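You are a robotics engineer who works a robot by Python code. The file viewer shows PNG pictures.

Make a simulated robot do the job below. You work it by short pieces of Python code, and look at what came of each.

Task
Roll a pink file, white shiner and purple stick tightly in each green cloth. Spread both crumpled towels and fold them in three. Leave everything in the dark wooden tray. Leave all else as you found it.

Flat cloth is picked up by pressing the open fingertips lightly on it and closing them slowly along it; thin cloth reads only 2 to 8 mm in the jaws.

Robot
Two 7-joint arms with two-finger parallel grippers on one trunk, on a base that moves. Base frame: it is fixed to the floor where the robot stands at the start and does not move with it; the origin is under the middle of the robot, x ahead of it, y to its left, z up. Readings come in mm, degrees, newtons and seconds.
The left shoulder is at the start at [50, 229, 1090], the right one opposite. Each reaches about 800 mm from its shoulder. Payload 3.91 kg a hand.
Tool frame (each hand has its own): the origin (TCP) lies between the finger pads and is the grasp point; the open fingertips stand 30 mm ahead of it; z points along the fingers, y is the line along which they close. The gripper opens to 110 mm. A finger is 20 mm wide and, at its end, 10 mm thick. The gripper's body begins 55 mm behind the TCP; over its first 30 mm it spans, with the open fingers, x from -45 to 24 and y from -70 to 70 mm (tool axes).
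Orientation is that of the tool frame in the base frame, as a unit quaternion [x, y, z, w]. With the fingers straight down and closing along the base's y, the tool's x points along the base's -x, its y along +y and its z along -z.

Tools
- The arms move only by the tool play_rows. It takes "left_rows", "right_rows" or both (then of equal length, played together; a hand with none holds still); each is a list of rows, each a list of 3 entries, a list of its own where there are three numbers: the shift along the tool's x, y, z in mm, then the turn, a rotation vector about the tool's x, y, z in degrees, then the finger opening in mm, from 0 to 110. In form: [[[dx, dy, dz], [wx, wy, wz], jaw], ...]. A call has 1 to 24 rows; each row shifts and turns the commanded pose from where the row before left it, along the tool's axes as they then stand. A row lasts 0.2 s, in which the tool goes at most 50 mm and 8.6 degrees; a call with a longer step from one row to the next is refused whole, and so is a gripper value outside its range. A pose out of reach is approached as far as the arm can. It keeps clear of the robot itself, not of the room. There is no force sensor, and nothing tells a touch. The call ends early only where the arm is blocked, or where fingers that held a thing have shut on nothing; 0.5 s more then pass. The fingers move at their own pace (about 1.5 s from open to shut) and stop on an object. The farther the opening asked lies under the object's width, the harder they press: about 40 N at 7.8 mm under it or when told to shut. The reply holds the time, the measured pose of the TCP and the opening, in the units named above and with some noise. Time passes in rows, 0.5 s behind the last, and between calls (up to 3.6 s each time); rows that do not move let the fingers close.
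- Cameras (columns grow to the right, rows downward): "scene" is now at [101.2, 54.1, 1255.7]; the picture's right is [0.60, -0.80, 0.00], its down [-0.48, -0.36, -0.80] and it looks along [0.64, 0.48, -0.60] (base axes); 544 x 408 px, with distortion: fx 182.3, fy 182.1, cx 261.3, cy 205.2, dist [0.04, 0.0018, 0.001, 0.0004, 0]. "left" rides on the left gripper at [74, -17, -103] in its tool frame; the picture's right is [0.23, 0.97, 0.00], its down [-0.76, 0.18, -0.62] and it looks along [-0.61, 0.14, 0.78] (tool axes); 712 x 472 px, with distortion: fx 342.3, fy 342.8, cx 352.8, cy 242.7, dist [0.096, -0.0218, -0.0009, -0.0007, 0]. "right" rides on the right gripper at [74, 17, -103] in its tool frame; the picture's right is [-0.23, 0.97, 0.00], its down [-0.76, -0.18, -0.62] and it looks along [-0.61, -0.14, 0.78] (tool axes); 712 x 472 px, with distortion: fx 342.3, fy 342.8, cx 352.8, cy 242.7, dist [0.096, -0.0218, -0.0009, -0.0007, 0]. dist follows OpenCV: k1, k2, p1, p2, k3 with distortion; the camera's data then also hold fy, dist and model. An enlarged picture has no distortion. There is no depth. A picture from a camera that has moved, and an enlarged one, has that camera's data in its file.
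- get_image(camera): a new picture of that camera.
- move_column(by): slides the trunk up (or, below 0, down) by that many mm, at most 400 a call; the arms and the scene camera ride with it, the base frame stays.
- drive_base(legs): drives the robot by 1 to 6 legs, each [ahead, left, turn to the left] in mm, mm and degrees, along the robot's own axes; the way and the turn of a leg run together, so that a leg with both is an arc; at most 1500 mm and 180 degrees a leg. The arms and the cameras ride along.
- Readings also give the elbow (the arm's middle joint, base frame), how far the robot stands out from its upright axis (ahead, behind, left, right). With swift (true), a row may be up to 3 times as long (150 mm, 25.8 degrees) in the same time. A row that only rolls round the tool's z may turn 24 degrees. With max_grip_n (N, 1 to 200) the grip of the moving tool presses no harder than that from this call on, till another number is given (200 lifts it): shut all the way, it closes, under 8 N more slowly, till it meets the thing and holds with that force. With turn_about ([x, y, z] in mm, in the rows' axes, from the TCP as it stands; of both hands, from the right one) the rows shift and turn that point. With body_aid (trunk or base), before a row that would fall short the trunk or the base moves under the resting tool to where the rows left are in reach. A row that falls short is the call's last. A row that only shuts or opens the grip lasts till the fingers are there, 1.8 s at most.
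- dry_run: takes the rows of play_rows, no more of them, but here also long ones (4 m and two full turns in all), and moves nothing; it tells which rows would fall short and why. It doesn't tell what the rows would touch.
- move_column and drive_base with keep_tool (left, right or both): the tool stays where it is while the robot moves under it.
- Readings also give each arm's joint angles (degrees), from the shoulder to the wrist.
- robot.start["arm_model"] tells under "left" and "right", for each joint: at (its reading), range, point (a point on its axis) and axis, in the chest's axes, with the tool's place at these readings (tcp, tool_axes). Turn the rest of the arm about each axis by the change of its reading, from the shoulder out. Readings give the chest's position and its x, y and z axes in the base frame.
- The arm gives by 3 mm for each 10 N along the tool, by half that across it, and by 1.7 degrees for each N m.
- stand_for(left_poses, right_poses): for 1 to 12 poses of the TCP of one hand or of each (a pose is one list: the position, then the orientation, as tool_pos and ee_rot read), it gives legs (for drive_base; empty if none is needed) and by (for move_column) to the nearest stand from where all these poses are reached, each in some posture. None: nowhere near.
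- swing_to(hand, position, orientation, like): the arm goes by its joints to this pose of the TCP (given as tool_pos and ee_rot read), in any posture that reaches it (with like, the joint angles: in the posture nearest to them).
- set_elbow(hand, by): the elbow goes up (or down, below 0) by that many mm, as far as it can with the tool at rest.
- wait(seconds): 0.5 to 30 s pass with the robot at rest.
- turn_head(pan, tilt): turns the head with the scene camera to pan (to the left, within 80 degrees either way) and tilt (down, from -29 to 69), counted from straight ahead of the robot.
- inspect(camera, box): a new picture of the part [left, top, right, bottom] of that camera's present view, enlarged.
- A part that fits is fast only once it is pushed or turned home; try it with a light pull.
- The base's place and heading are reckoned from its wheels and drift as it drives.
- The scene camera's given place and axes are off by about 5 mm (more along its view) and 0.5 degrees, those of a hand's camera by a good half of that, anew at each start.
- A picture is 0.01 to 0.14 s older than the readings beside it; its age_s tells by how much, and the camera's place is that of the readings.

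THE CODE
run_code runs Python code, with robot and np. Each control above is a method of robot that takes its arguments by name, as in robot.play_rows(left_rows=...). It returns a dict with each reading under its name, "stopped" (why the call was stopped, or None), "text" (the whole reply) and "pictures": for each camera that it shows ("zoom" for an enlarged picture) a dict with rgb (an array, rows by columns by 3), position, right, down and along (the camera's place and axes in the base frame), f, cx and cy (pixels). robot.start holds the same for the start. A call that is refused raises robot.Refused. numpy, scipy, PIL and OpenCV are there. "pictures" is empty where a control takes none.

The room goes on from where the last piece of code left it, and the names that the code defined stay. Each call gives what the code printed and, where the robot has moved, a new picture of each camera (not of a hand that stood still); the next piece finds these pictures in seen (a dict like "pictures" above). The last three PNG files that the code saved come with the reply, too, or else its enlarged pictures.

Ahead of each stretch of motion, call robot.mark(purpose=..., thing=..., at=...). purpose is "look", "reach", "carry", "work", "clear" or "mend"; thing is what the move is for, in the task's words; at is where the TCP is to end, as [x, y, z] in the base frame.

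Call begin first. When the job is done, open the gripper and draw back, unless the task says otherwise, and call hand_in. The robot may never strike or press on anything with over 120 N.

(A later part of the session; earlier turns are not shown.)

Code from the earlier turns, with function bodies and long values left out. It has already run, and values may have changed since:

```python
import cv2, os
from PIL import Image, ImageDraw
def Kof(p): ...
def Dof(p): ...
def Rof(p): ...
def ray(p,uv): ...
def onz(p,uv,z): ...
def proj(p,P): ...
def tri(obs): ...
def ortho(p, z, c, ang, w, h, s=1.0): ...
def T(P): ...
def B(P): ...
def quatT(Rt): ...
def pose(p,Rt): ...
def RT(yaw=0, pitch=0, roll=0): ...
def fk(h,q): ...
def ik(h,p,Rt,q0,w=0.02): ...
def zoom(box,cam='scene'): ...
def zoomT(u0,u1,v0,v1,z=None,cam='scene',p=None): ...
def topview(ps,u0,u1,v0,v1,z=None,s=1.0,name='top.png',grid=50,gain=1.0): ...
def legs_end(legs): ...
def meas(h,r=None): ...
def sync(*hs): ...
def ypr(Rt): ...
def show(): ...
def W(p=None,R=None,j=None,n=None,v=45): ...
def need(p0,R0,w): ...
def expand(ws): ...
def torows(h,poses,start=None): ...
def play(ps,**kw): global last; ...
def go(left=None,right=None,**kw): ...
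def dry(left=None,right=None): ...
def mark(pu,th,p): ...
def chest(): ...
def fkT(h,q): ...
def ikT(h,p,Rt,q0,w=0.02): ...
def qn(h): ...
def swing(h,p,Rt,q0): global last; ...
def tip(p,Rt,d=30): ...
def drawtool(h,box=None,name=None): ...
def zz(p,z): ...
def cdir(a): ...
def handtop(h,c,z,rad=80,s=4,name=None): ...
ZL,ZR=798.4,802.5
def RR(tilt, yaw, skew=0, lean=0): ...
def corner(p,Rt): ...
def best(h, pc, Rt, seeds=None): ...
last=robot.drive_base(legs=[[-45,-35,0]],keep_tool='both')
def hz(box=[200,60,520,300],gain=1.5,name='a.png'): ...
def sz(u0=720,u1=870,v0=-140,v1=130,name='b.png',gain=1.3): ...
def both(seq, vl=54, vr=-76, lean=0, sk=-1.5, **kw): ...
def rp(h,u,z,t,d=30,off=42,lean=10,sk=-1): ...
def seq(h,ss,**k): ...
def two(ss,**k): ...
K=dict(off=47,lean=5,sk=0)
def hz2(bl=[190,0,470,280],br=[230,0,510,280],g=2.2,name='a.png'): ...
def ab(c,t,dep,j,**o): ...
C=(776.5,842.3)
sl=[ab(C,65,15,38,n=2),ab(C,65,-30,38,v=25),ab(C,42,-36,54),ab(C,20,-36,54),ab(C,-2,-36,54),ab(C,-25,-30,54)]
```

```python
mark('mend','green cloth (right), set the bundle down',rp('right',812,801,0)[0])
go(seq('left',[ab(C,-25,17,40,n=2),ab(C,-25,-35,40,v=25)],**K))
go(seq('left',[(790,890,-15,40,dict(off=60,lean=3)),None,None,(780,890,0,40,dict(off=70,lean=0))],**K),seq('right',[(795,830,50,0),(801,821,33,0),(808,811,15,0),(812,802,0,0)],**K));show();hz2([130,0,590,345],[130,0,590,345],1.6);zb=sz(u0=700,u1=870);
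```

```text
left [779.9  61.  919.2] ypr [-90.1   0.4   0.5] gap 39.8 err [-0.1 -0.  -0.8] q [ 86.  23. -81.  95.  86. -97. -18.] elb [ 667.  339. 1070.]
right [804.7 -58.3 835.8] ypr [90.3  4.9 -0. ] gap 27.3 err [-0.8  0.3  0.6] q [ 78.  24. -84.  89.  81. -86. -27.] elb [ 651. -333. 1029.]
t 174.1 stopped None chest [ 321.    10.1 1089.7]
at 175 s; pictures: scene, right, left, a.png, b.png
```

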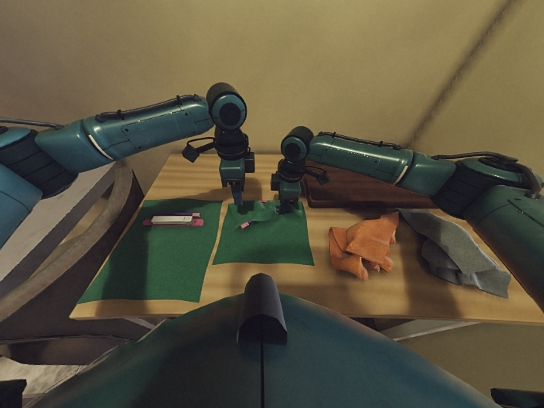

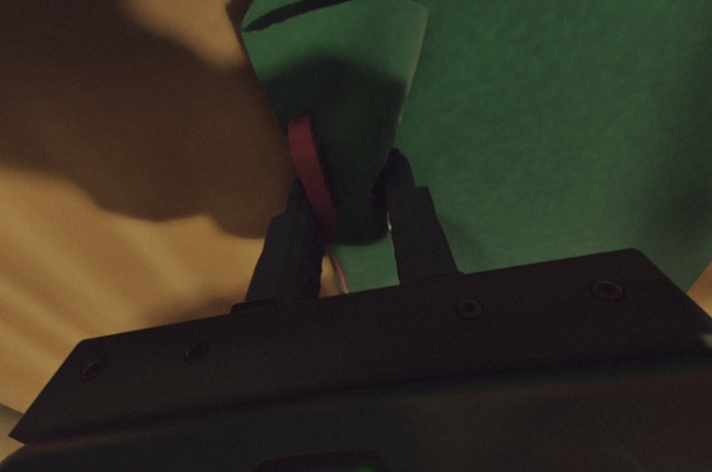

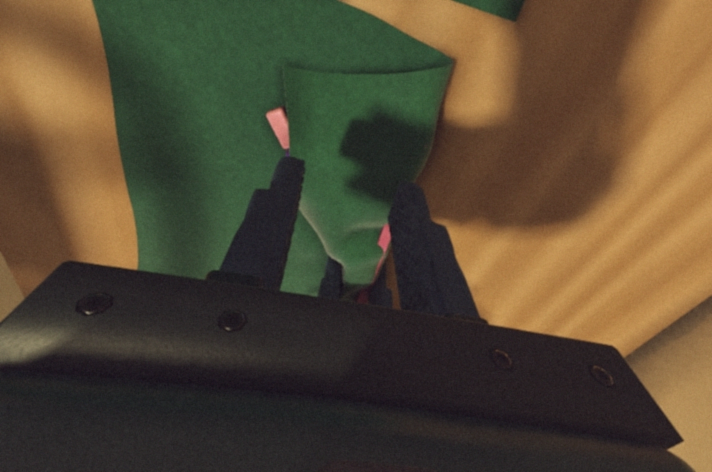

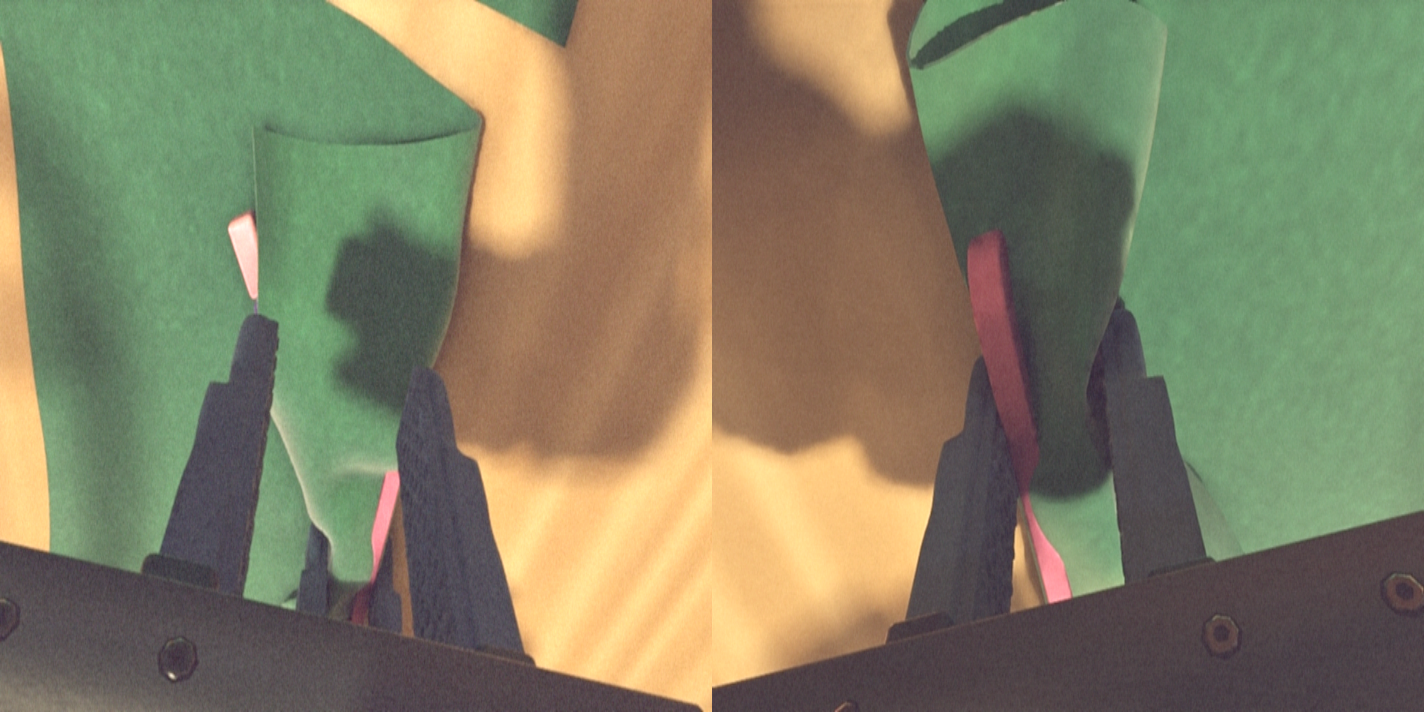

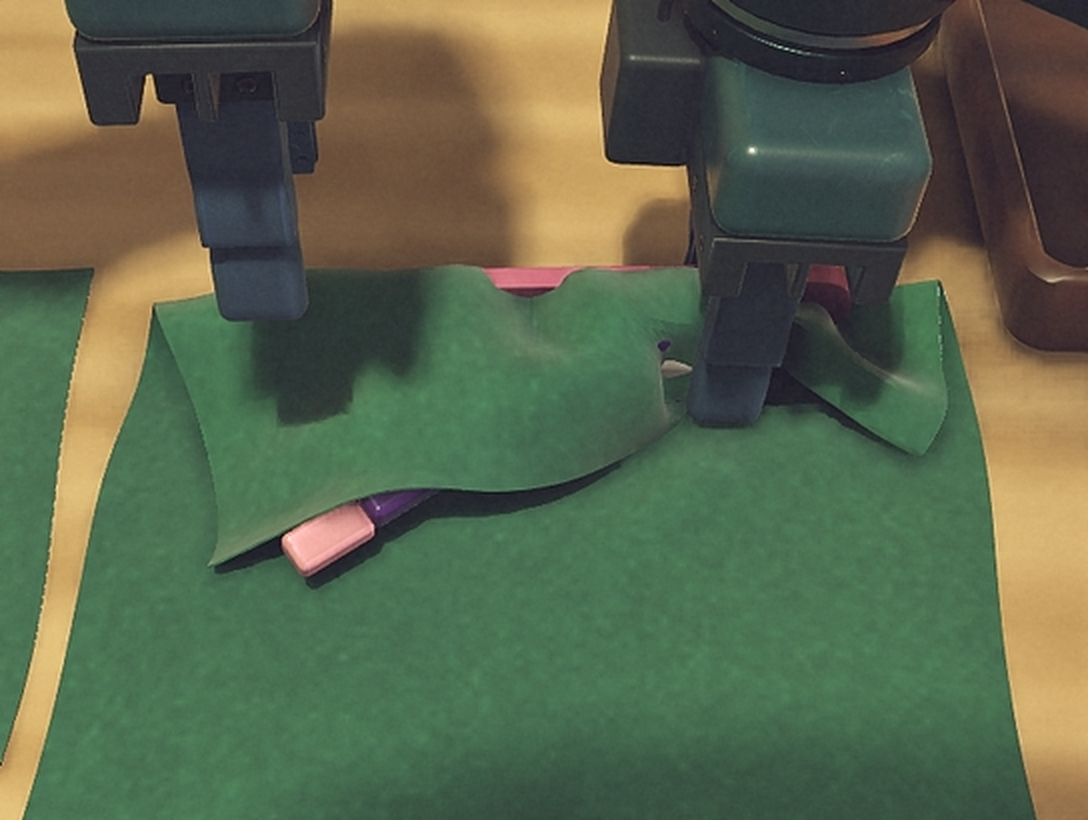

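```python
go(right=seq('right',[(812,802,0,40,dict(n=2)),(812,850,0,40,dict(v=25)),(785,885,0,40,dict(off=70,lean=0))],**K));show();hz2([130,0,590,345],[130,0,590,345],1.6);zb=sz(u0=700,u1=870)
topview([zb],680,860,-160,140,z=808,s=4,grid=10,gain=1.6);
```

```text
left [780.   61.1 918.9] ypr [-90.    0.4   0.1] gap 39.8 err [-0.   0.1 -1.1] q [ 85.  23. -81.  95.  86. -97. -18.] elb [ 667.  339. 1070.]
right [778.2 -78.5 918.5] ypr [90.2 -0.   0. ] gap 40.3 err [-0.3  0.5  0.2] q [ 86.  28. -82.  97.  88. -97. -22.] elb [ 650. -349. 1075.]
t 180.7 stopped None chest [ 321.1   10.3 1089.7]
at 181 s; pictures: scene, right, a.png, b.png, top.png
```

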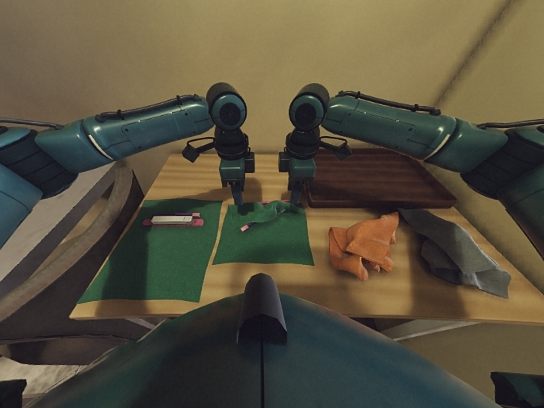

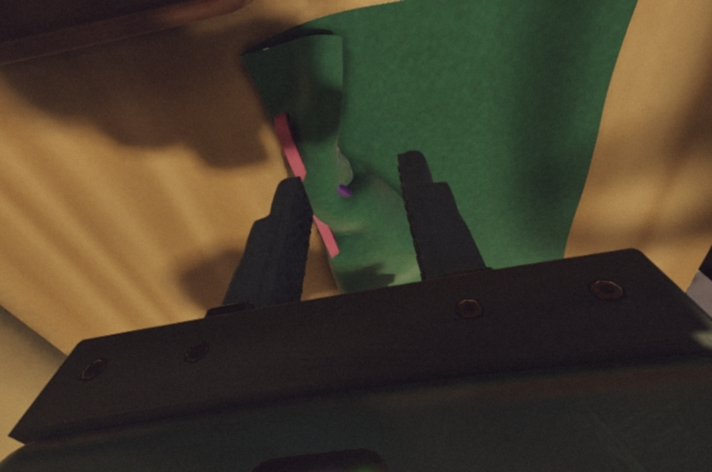

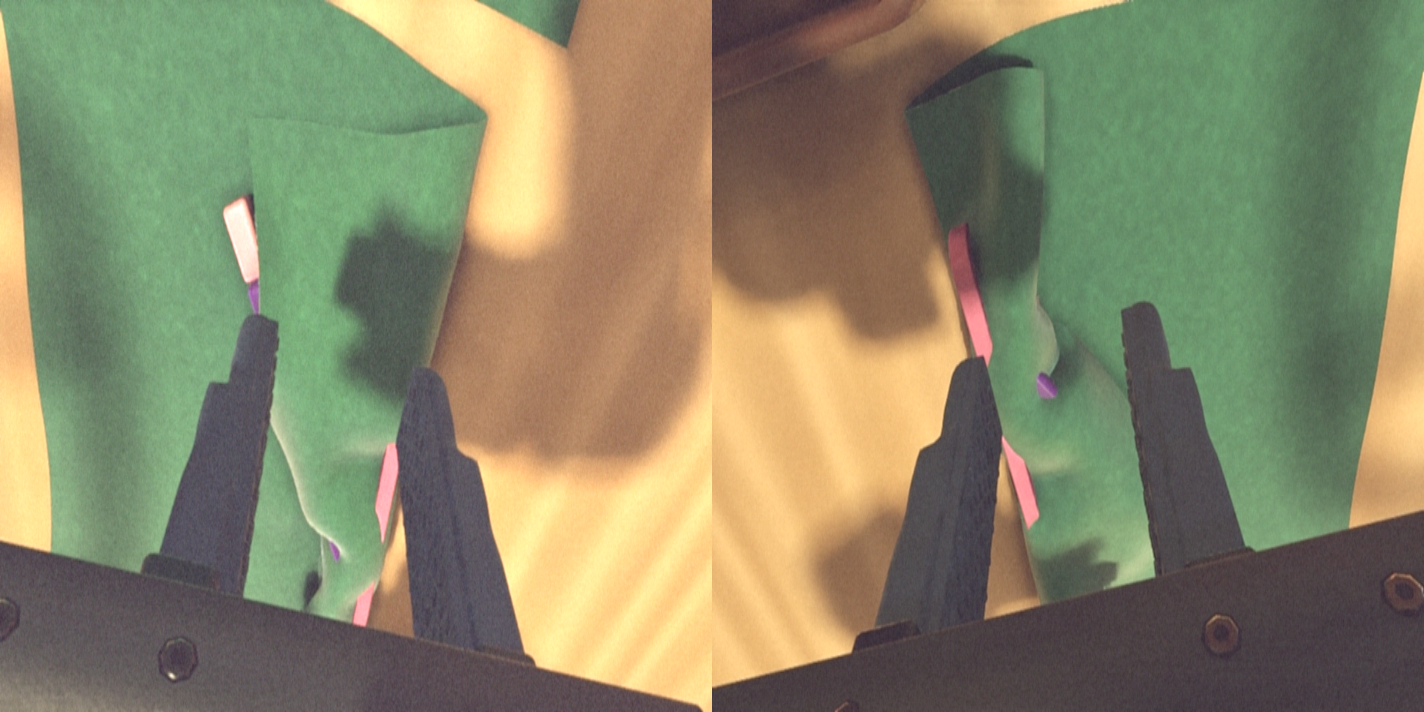

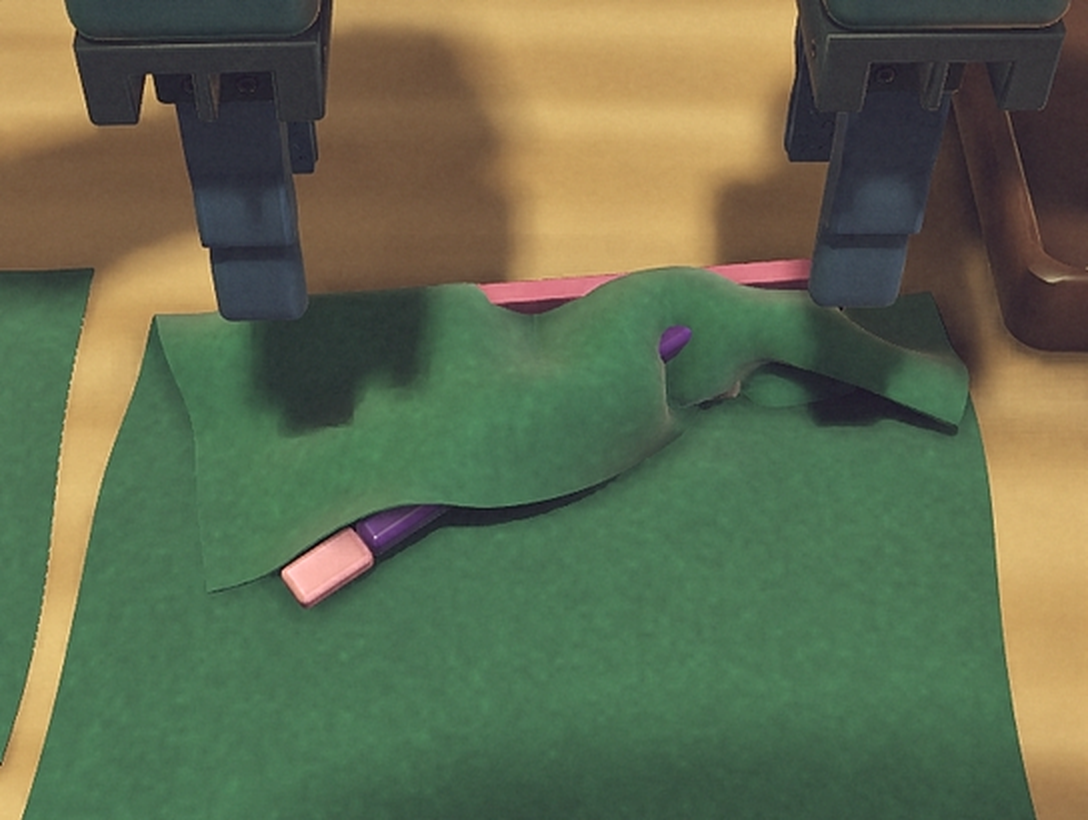

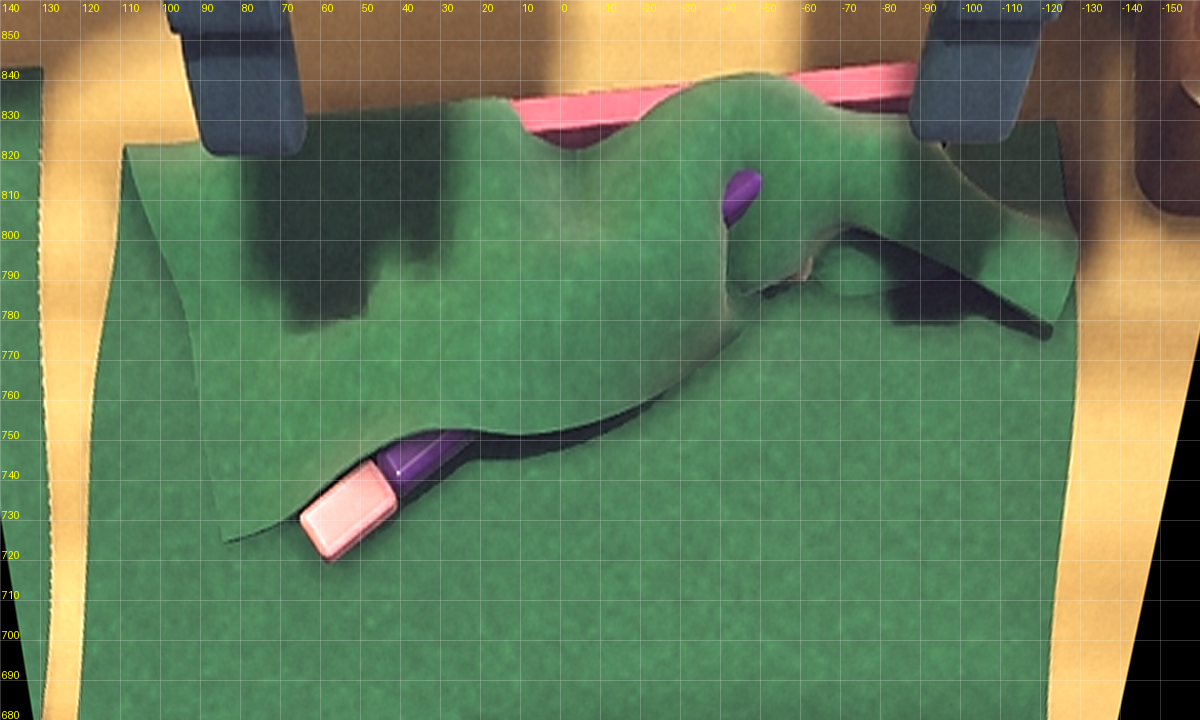

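```python
mark('mend','green cloth (right), open the flap',[760,-50,835])
Rl=RT(-90+10,4);Rr=RT(90-15,0)
go([W(tip([752,-2,840],Rl),Rl,32,v=30)],[W(tip([778,-107,845],Rr),Rr,36,v=30)]);show()
Image.fromarray(np.hstack([handtop('left',[770,0],ZL+10,60,5.5),handtop('right',[785,-95],ZR+10,60,5.5)])).point(lambda x:min(255,255*(x/150)**0.8)).save('a.png')
sz(u0=700,u1=870);
```

```text
left [752.7   0.3 870.1] ypr [-80.1   3.8  -0.2] gap 31.2 err [1.1 0.3 0.2] q [ 80.  16. -84.  95.  81. -90.  -1.] elb [ 673.  302. 1042.]
right [ 778.3 -106.3  875.3] ypr [75.2  0.2 -0. ] gap 36.1 err [0.3 0.7 0.3] q [ 82.  32. -84.  99.  83. -93. -10.] elb [ 637. -372. 1053.]
t 182.7 stopped None chest [ 321.2   10.2 1090.4]
at 183 s; pictures: scene, right, left, a.png, b.png
```

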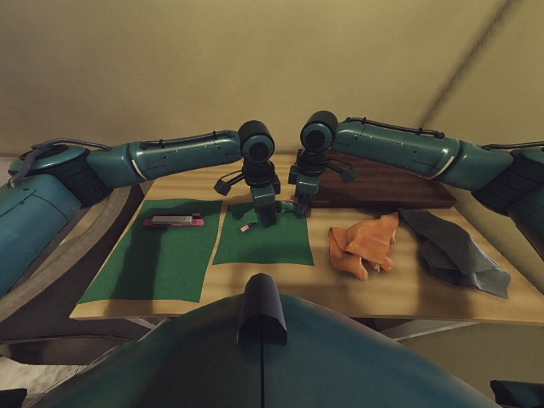

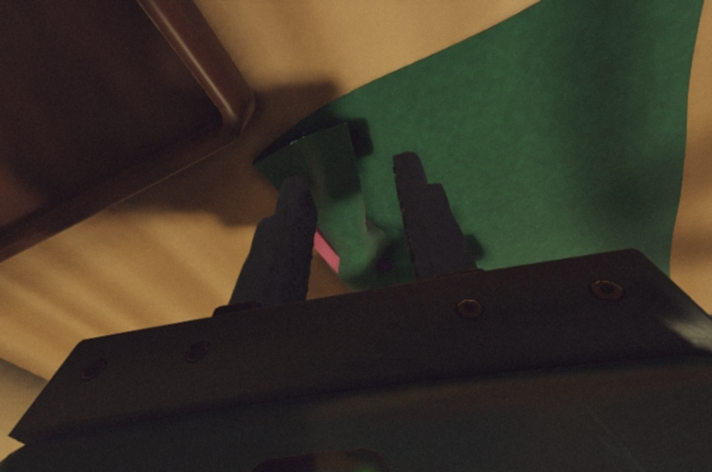

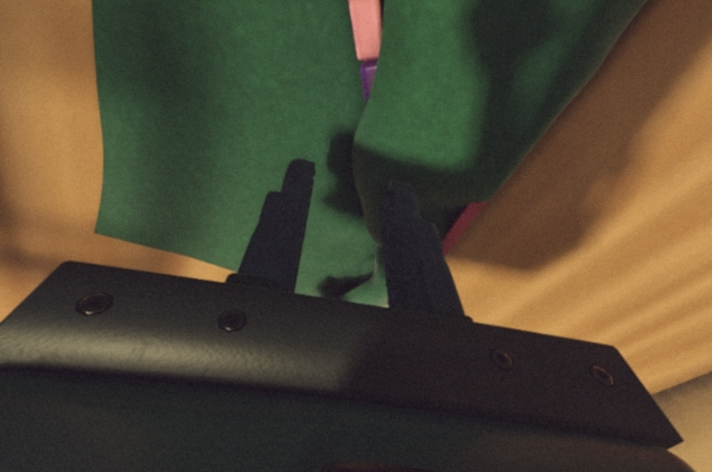

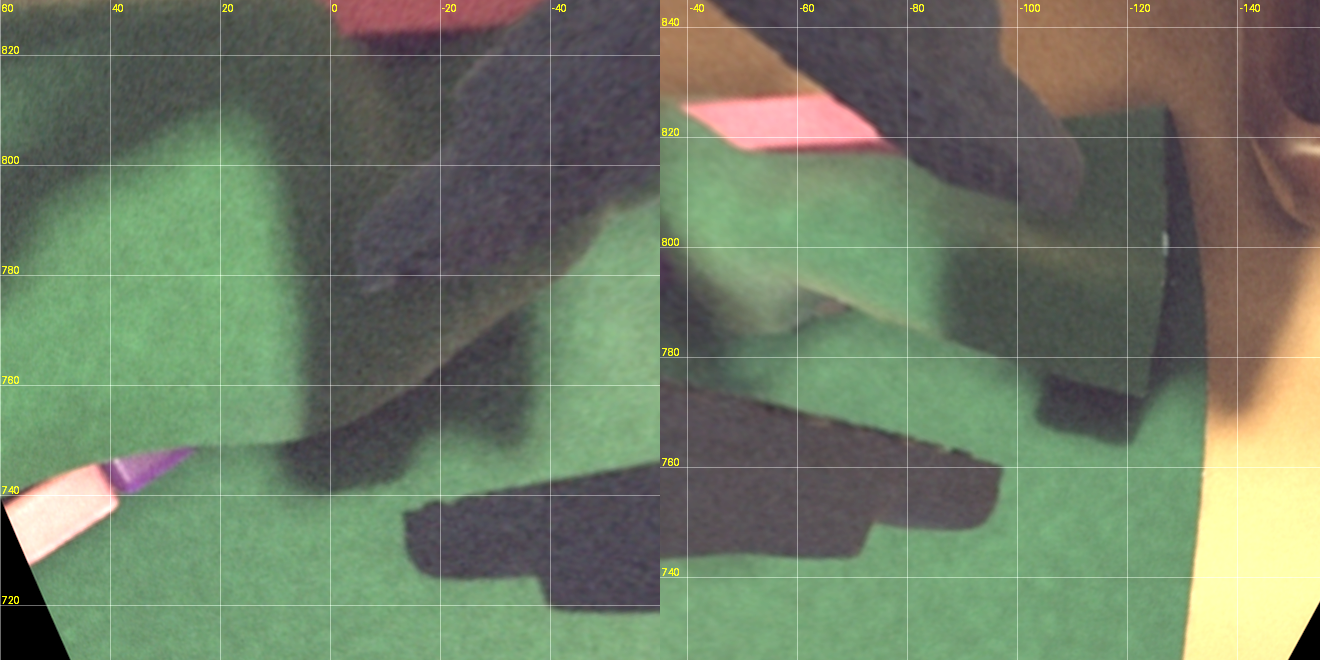

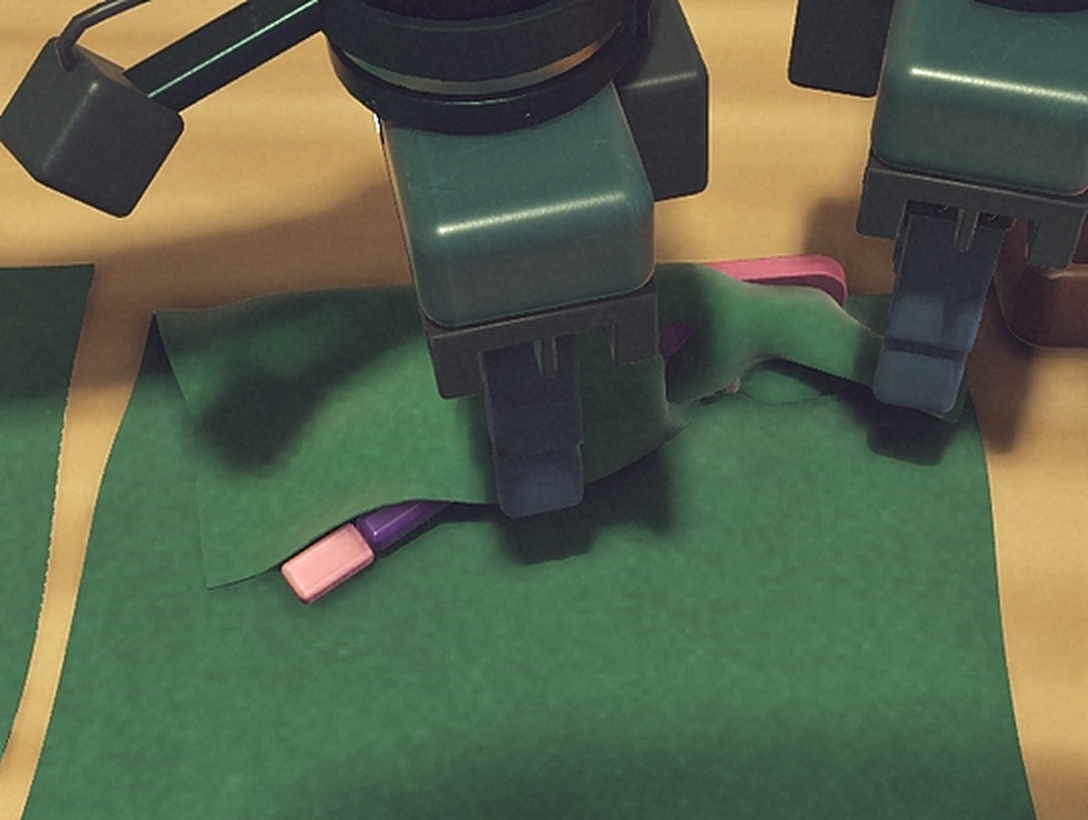

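```python
Rl=RT(-90,0)
go([W(tip([745,70,860],Rl),Rl,32,v=30)],[W(tip([779,-110,822],Rr),Rr,34,v=20),W(tip([779,-110,804.5],Rr),v=8)]+[W(tip([779,-110,804.5],Rr),j=34-34*k/5) for k in range(1,6)]+[W(j=0,n=2)],max_grip_n=15);show()
hz2([130,0,590,345],[130,0,590,345],1.8);sz(u0=700,u1=870);
```

```text
left [745.5  70.3 890.1] ypr [-89.8   0.2  -0.2] gap 31.2 err [0.5 0.3 0.1] q [ 82.  27. -83. 104.  84. -95. -13.] elb [ 658.  358. 1055.]
right [ 779.3 -110.   835. ] ypr [75.2  0.2 -0. ] gap 0.0 err [0.3 0.  0.5] q [ 78.  33. -86.  98.  79. -89. -11.] elb [ 632. -373. 1034.]
t 188.1 stopped None chest [ 321.1   10.3 1090.4]
at 189 s; pictures: scene, right, left, a.png, b.png
```

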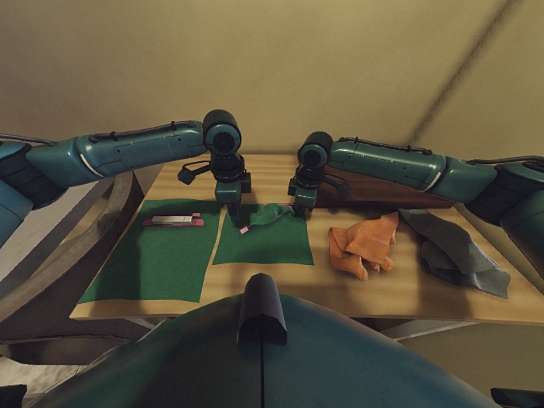

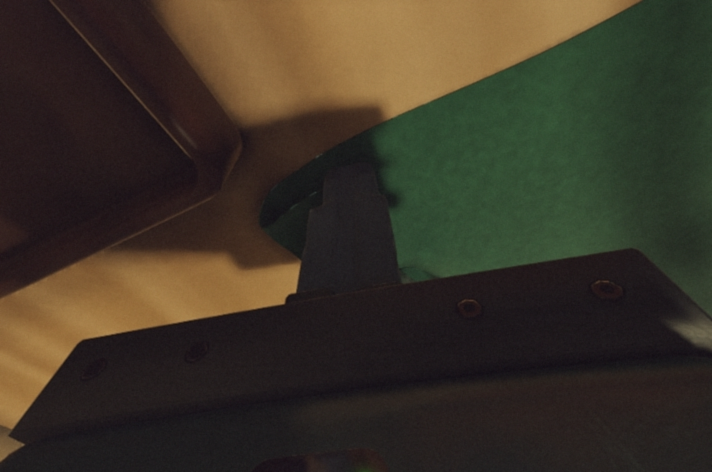

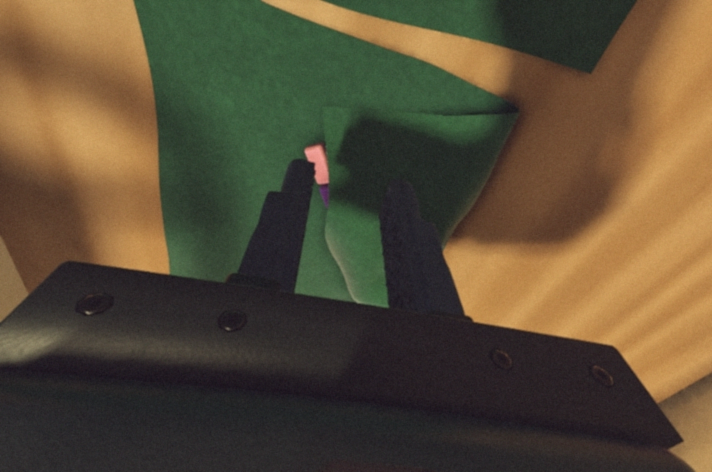

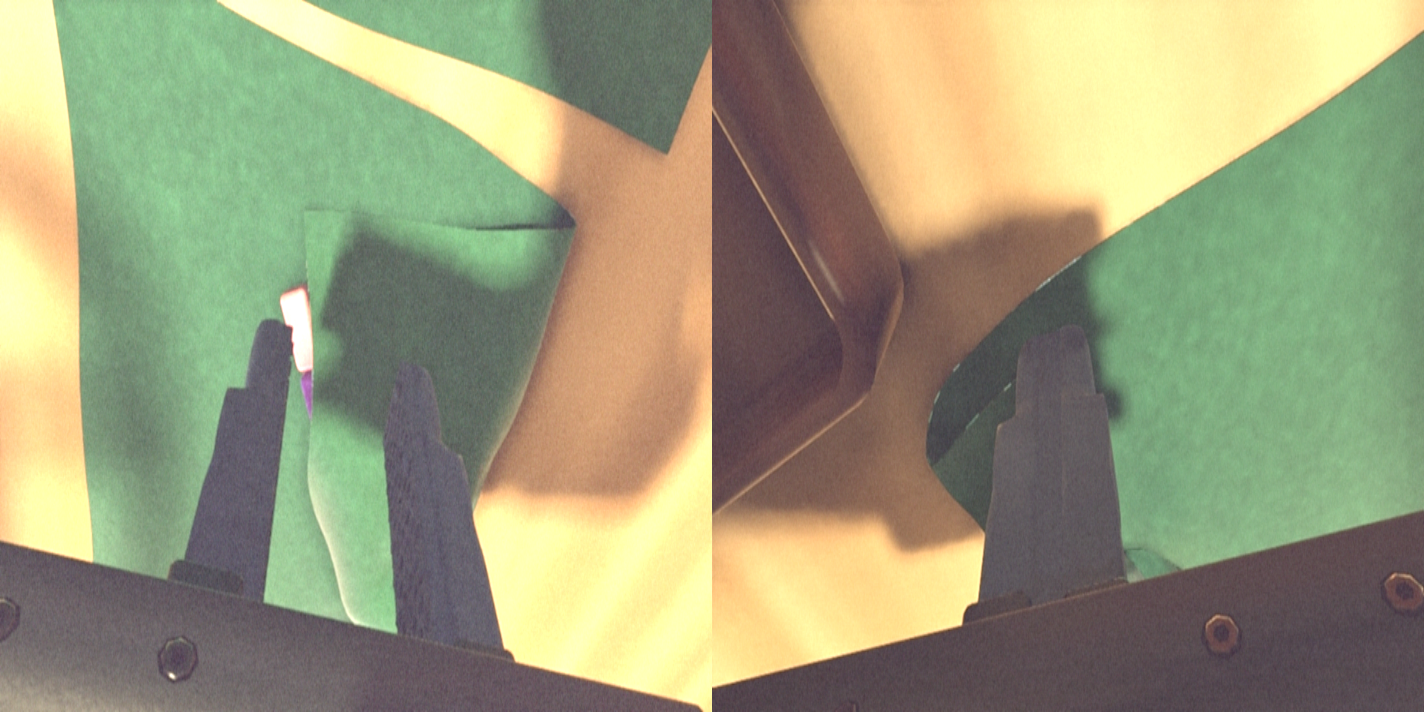

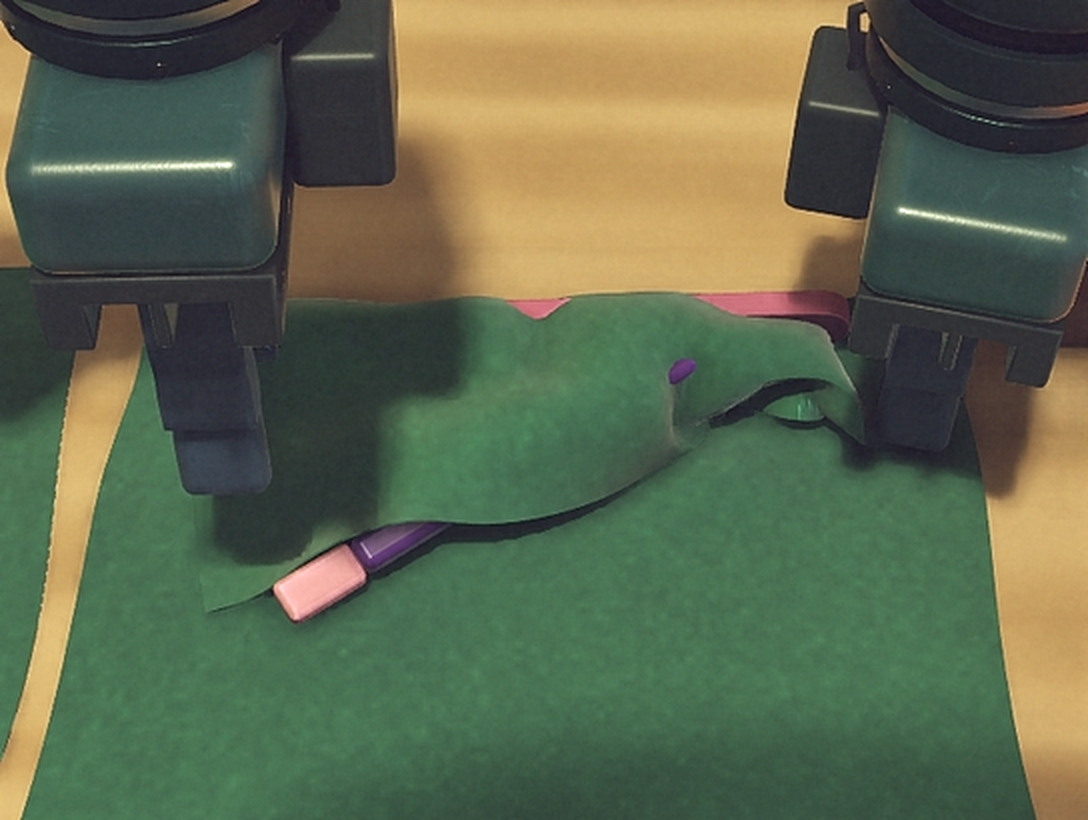

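```python
Rr=RT(90,0)
go([W(tip([700,30,830],Rl),Rl,20,v=30)],[W(tip([779,-110,812],Rr),j=20,n=2),W(tip([790,-100,850],Rr),Rr,v=25),W(tip([813,-86,850],Rr),v=25)]);show()
handtop('right',[805,-70],824,60,7,'c.png');hz2([130,0,590,345],[200,40,500,300],1.8);sz(u0=700,u1=870);
```

```text
left [700.1  30.  859.9] ypr [-90.    0.1   0.1] gap 19.5 err [ 0.1 -0.  -0.1] q [ 80.  21. -87. 108.  81. -93.  -3.] elb [ 666.  329. 1039.]
right [812.7 -86.  880.7] ypr [90.1 -0.   0. ] gap 20.0 err [-0.3 -0.   0.7] q [ 84.  26. -85.  89.  84. -92. -28.] elb [ 653. -340. 1060.]
t 190.9 stopped None chest [ 321.    10.2 1090.8]
at 191 s; pictures: scene, right, left, c.png, a.png, b.png
```

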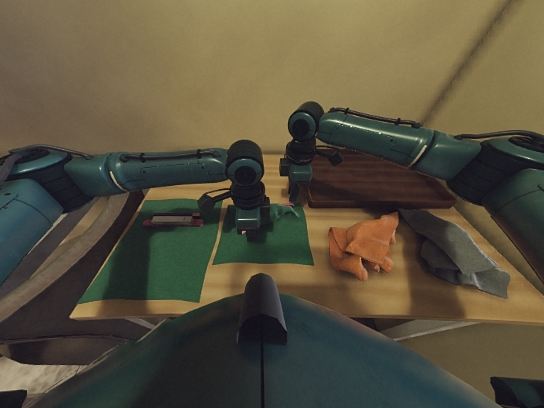

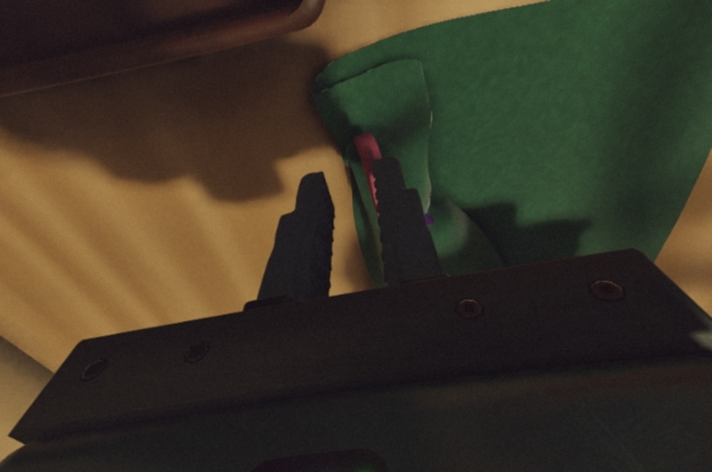

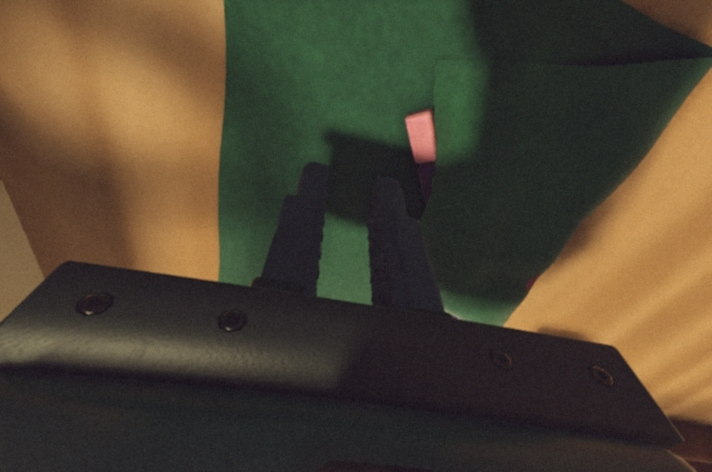

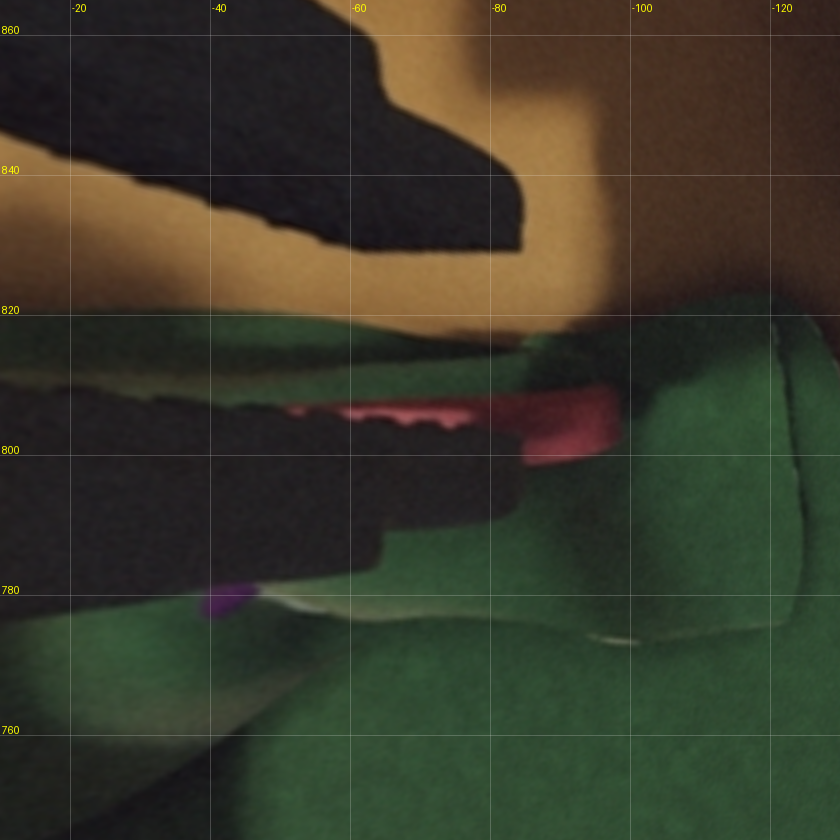

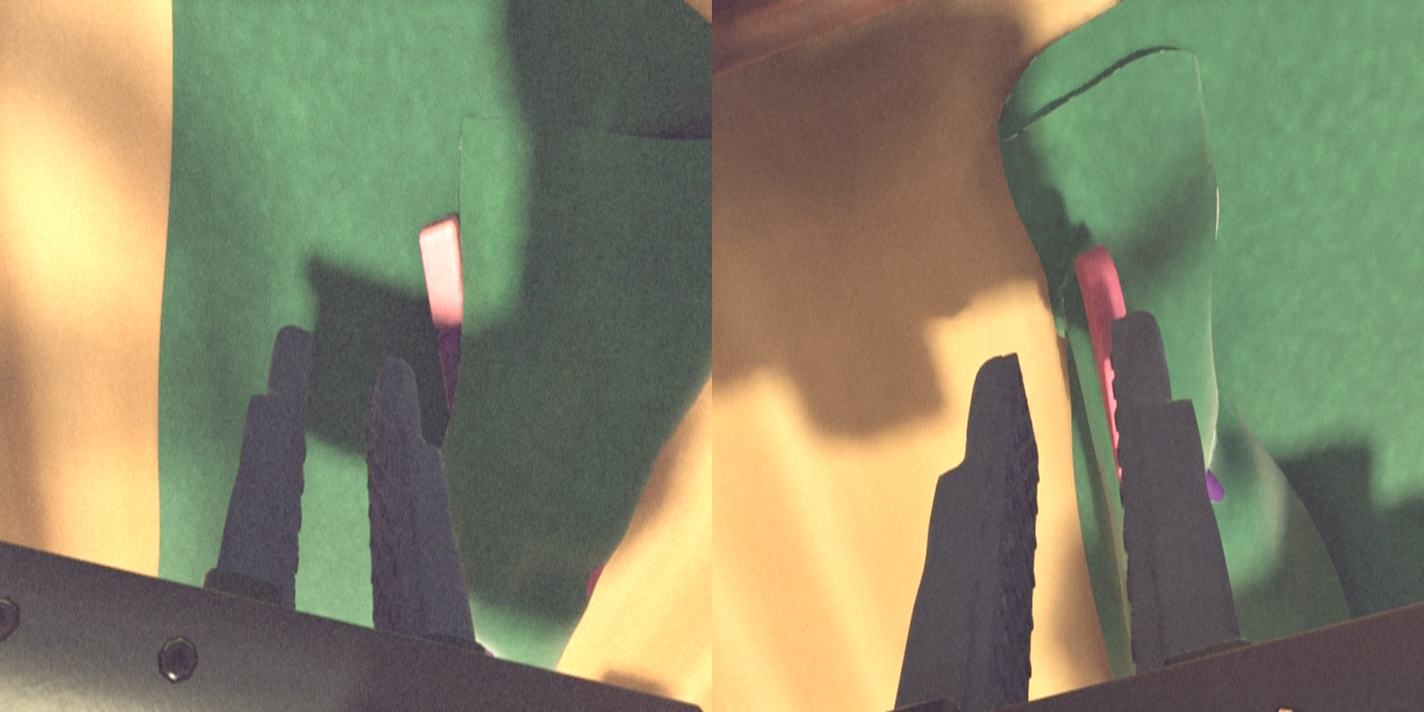

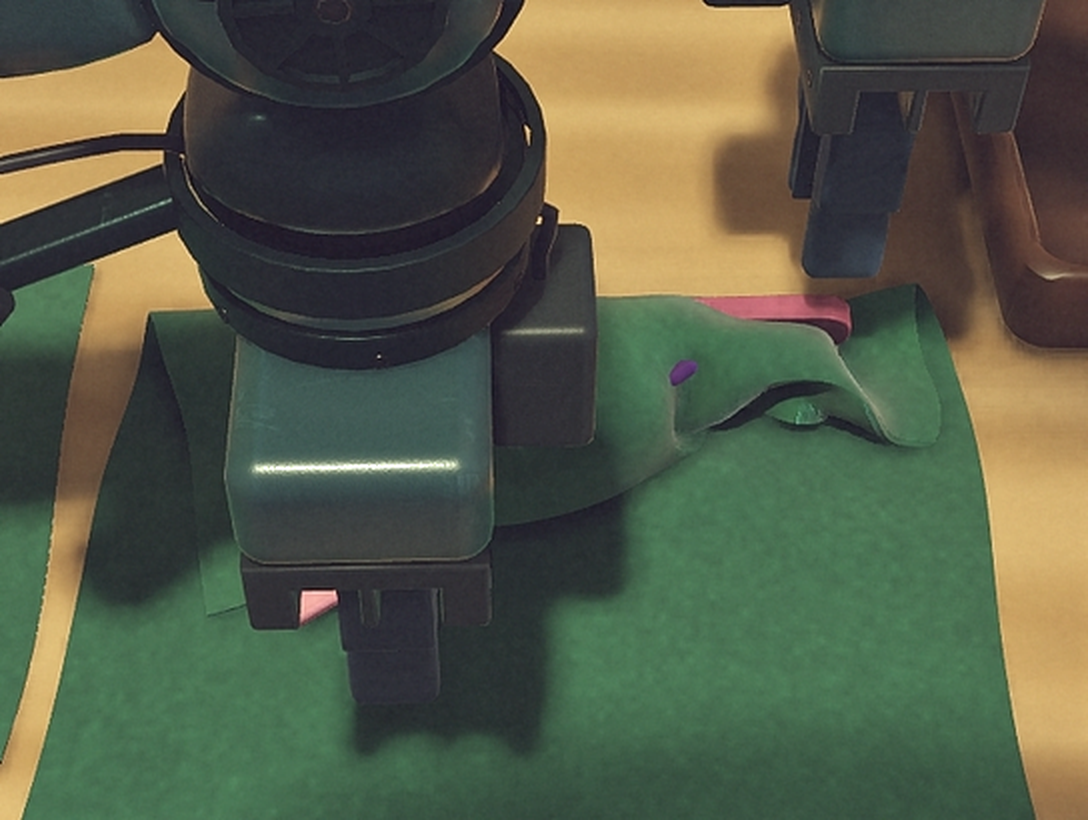

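```python
go([W(tip([675,20,810],Rl),v=20),W(tip([675,20,798.5],Rl),v=6)],[W(tip([803.5,-83,835],Rr),v=20),W(tip([803.5,-83,816],Rr),v=10)])
go(right=[W(j=0)],max_grip_n=15);show()
if last['right_finger_gap']>4:
    go(right=[W(tip([810,-83,830],Rr),v=8),W(tip([850,-83,836],Rr),v=10)]);show()
hz2([130,0,590,345],[130,0,590,345],1.8);sz(u0=700,u1=900);
```

```text
left [675.   20.1 829.6] ypr [-90.1   0.1   0.1] gap 19.5 err [-0.   0.1  1.1] q [ 76.  20. -90. 111.  76. -91.   2.] elb [ 664.  321. 1020.]
right [802.4 -83.  846.2] ypr [90.   0.1 -0.1] gap 7.0 err [-1.1 -0.   0.2] q [ 80.  26. -86.  90.  81. -89. -27.] elb [ 649. -342. 1042.]
t 193.2 stopped None chest [ 320.9   10.3 1090.8]
left [675.   20.1 829.6] ypr [-90.1   0.1   0.1] gap 19.5 err [-0.   0.1  1.1] q [ 76.  20. -90. 111.  76. -91.   2.] elb [ 664.  321. 1020.]
right [849.1 -82.3 866.6] ypr [90.1  0.1 -0.1] gap 6.8 err [-0.9  0.7  0.6] q [ 82.  21. -84.  78.  82. -91. -35.] elb [ 661. -317. 1053.]
t 195.1 stopped None chest [ 320.9   10.3 1090.8]
at 196 s; pictures: scene, right, left, a.png, b.png
```

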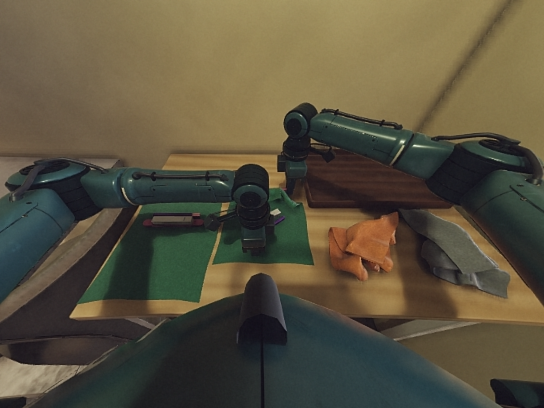

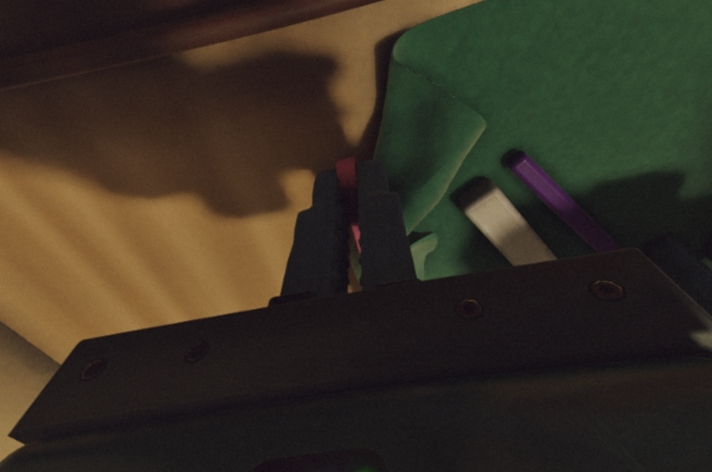

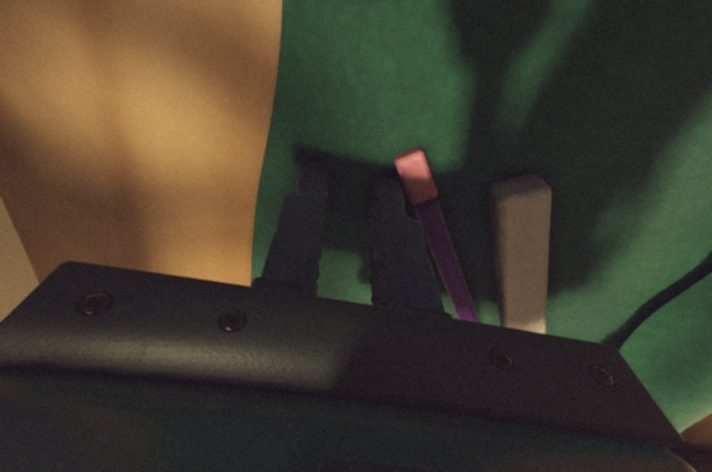

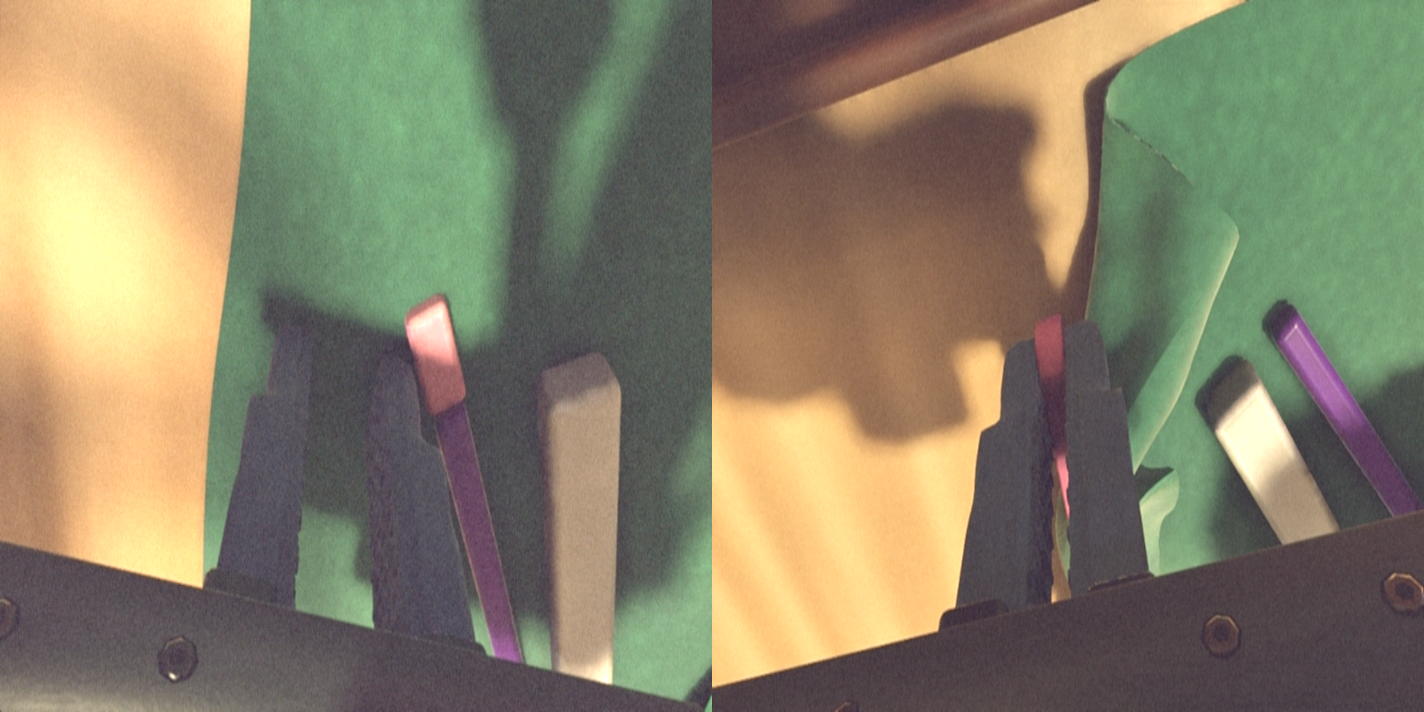

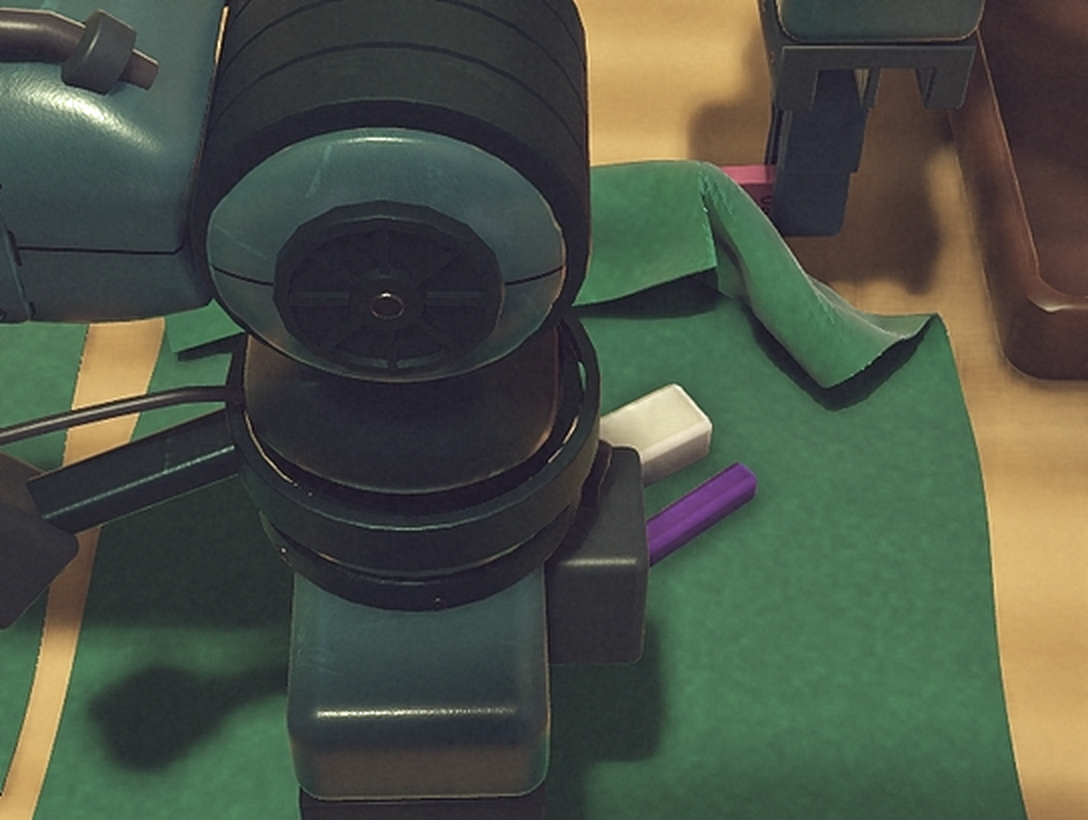

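```python
go(right=[W(tip([850,-105,856],Rr),v=12),W(tip([852,-150,862],Rr),v=14)]);show()
hz2([130,0,590,345],[130,0,590,345],1.8);sz(u0=700,u1=900,v0=-200,v1=130);
```

```text
left [675.1  20.  829.6] ypr [-90.1   0.2   0.2] gap 19.5 err [0.1 0.  1.1] q [ 76.  20. -89. 111.  76. -91.   2.] elb [ 664.  321. 1020.]
right [ 850.8 -148.8  892.2] ypr [90.1  0.1 -0.1] gap 6.8 err [-1.2  1.2  0.2] q [ 85.  31. -84.  82.  85. -93. -40.] elb [ 642. -365. 1068.]
t 197.4 stopped None chest [ 320.8   10.1 1089.3]
at 198 s; pictures: scene, right, a.png, b.png
```

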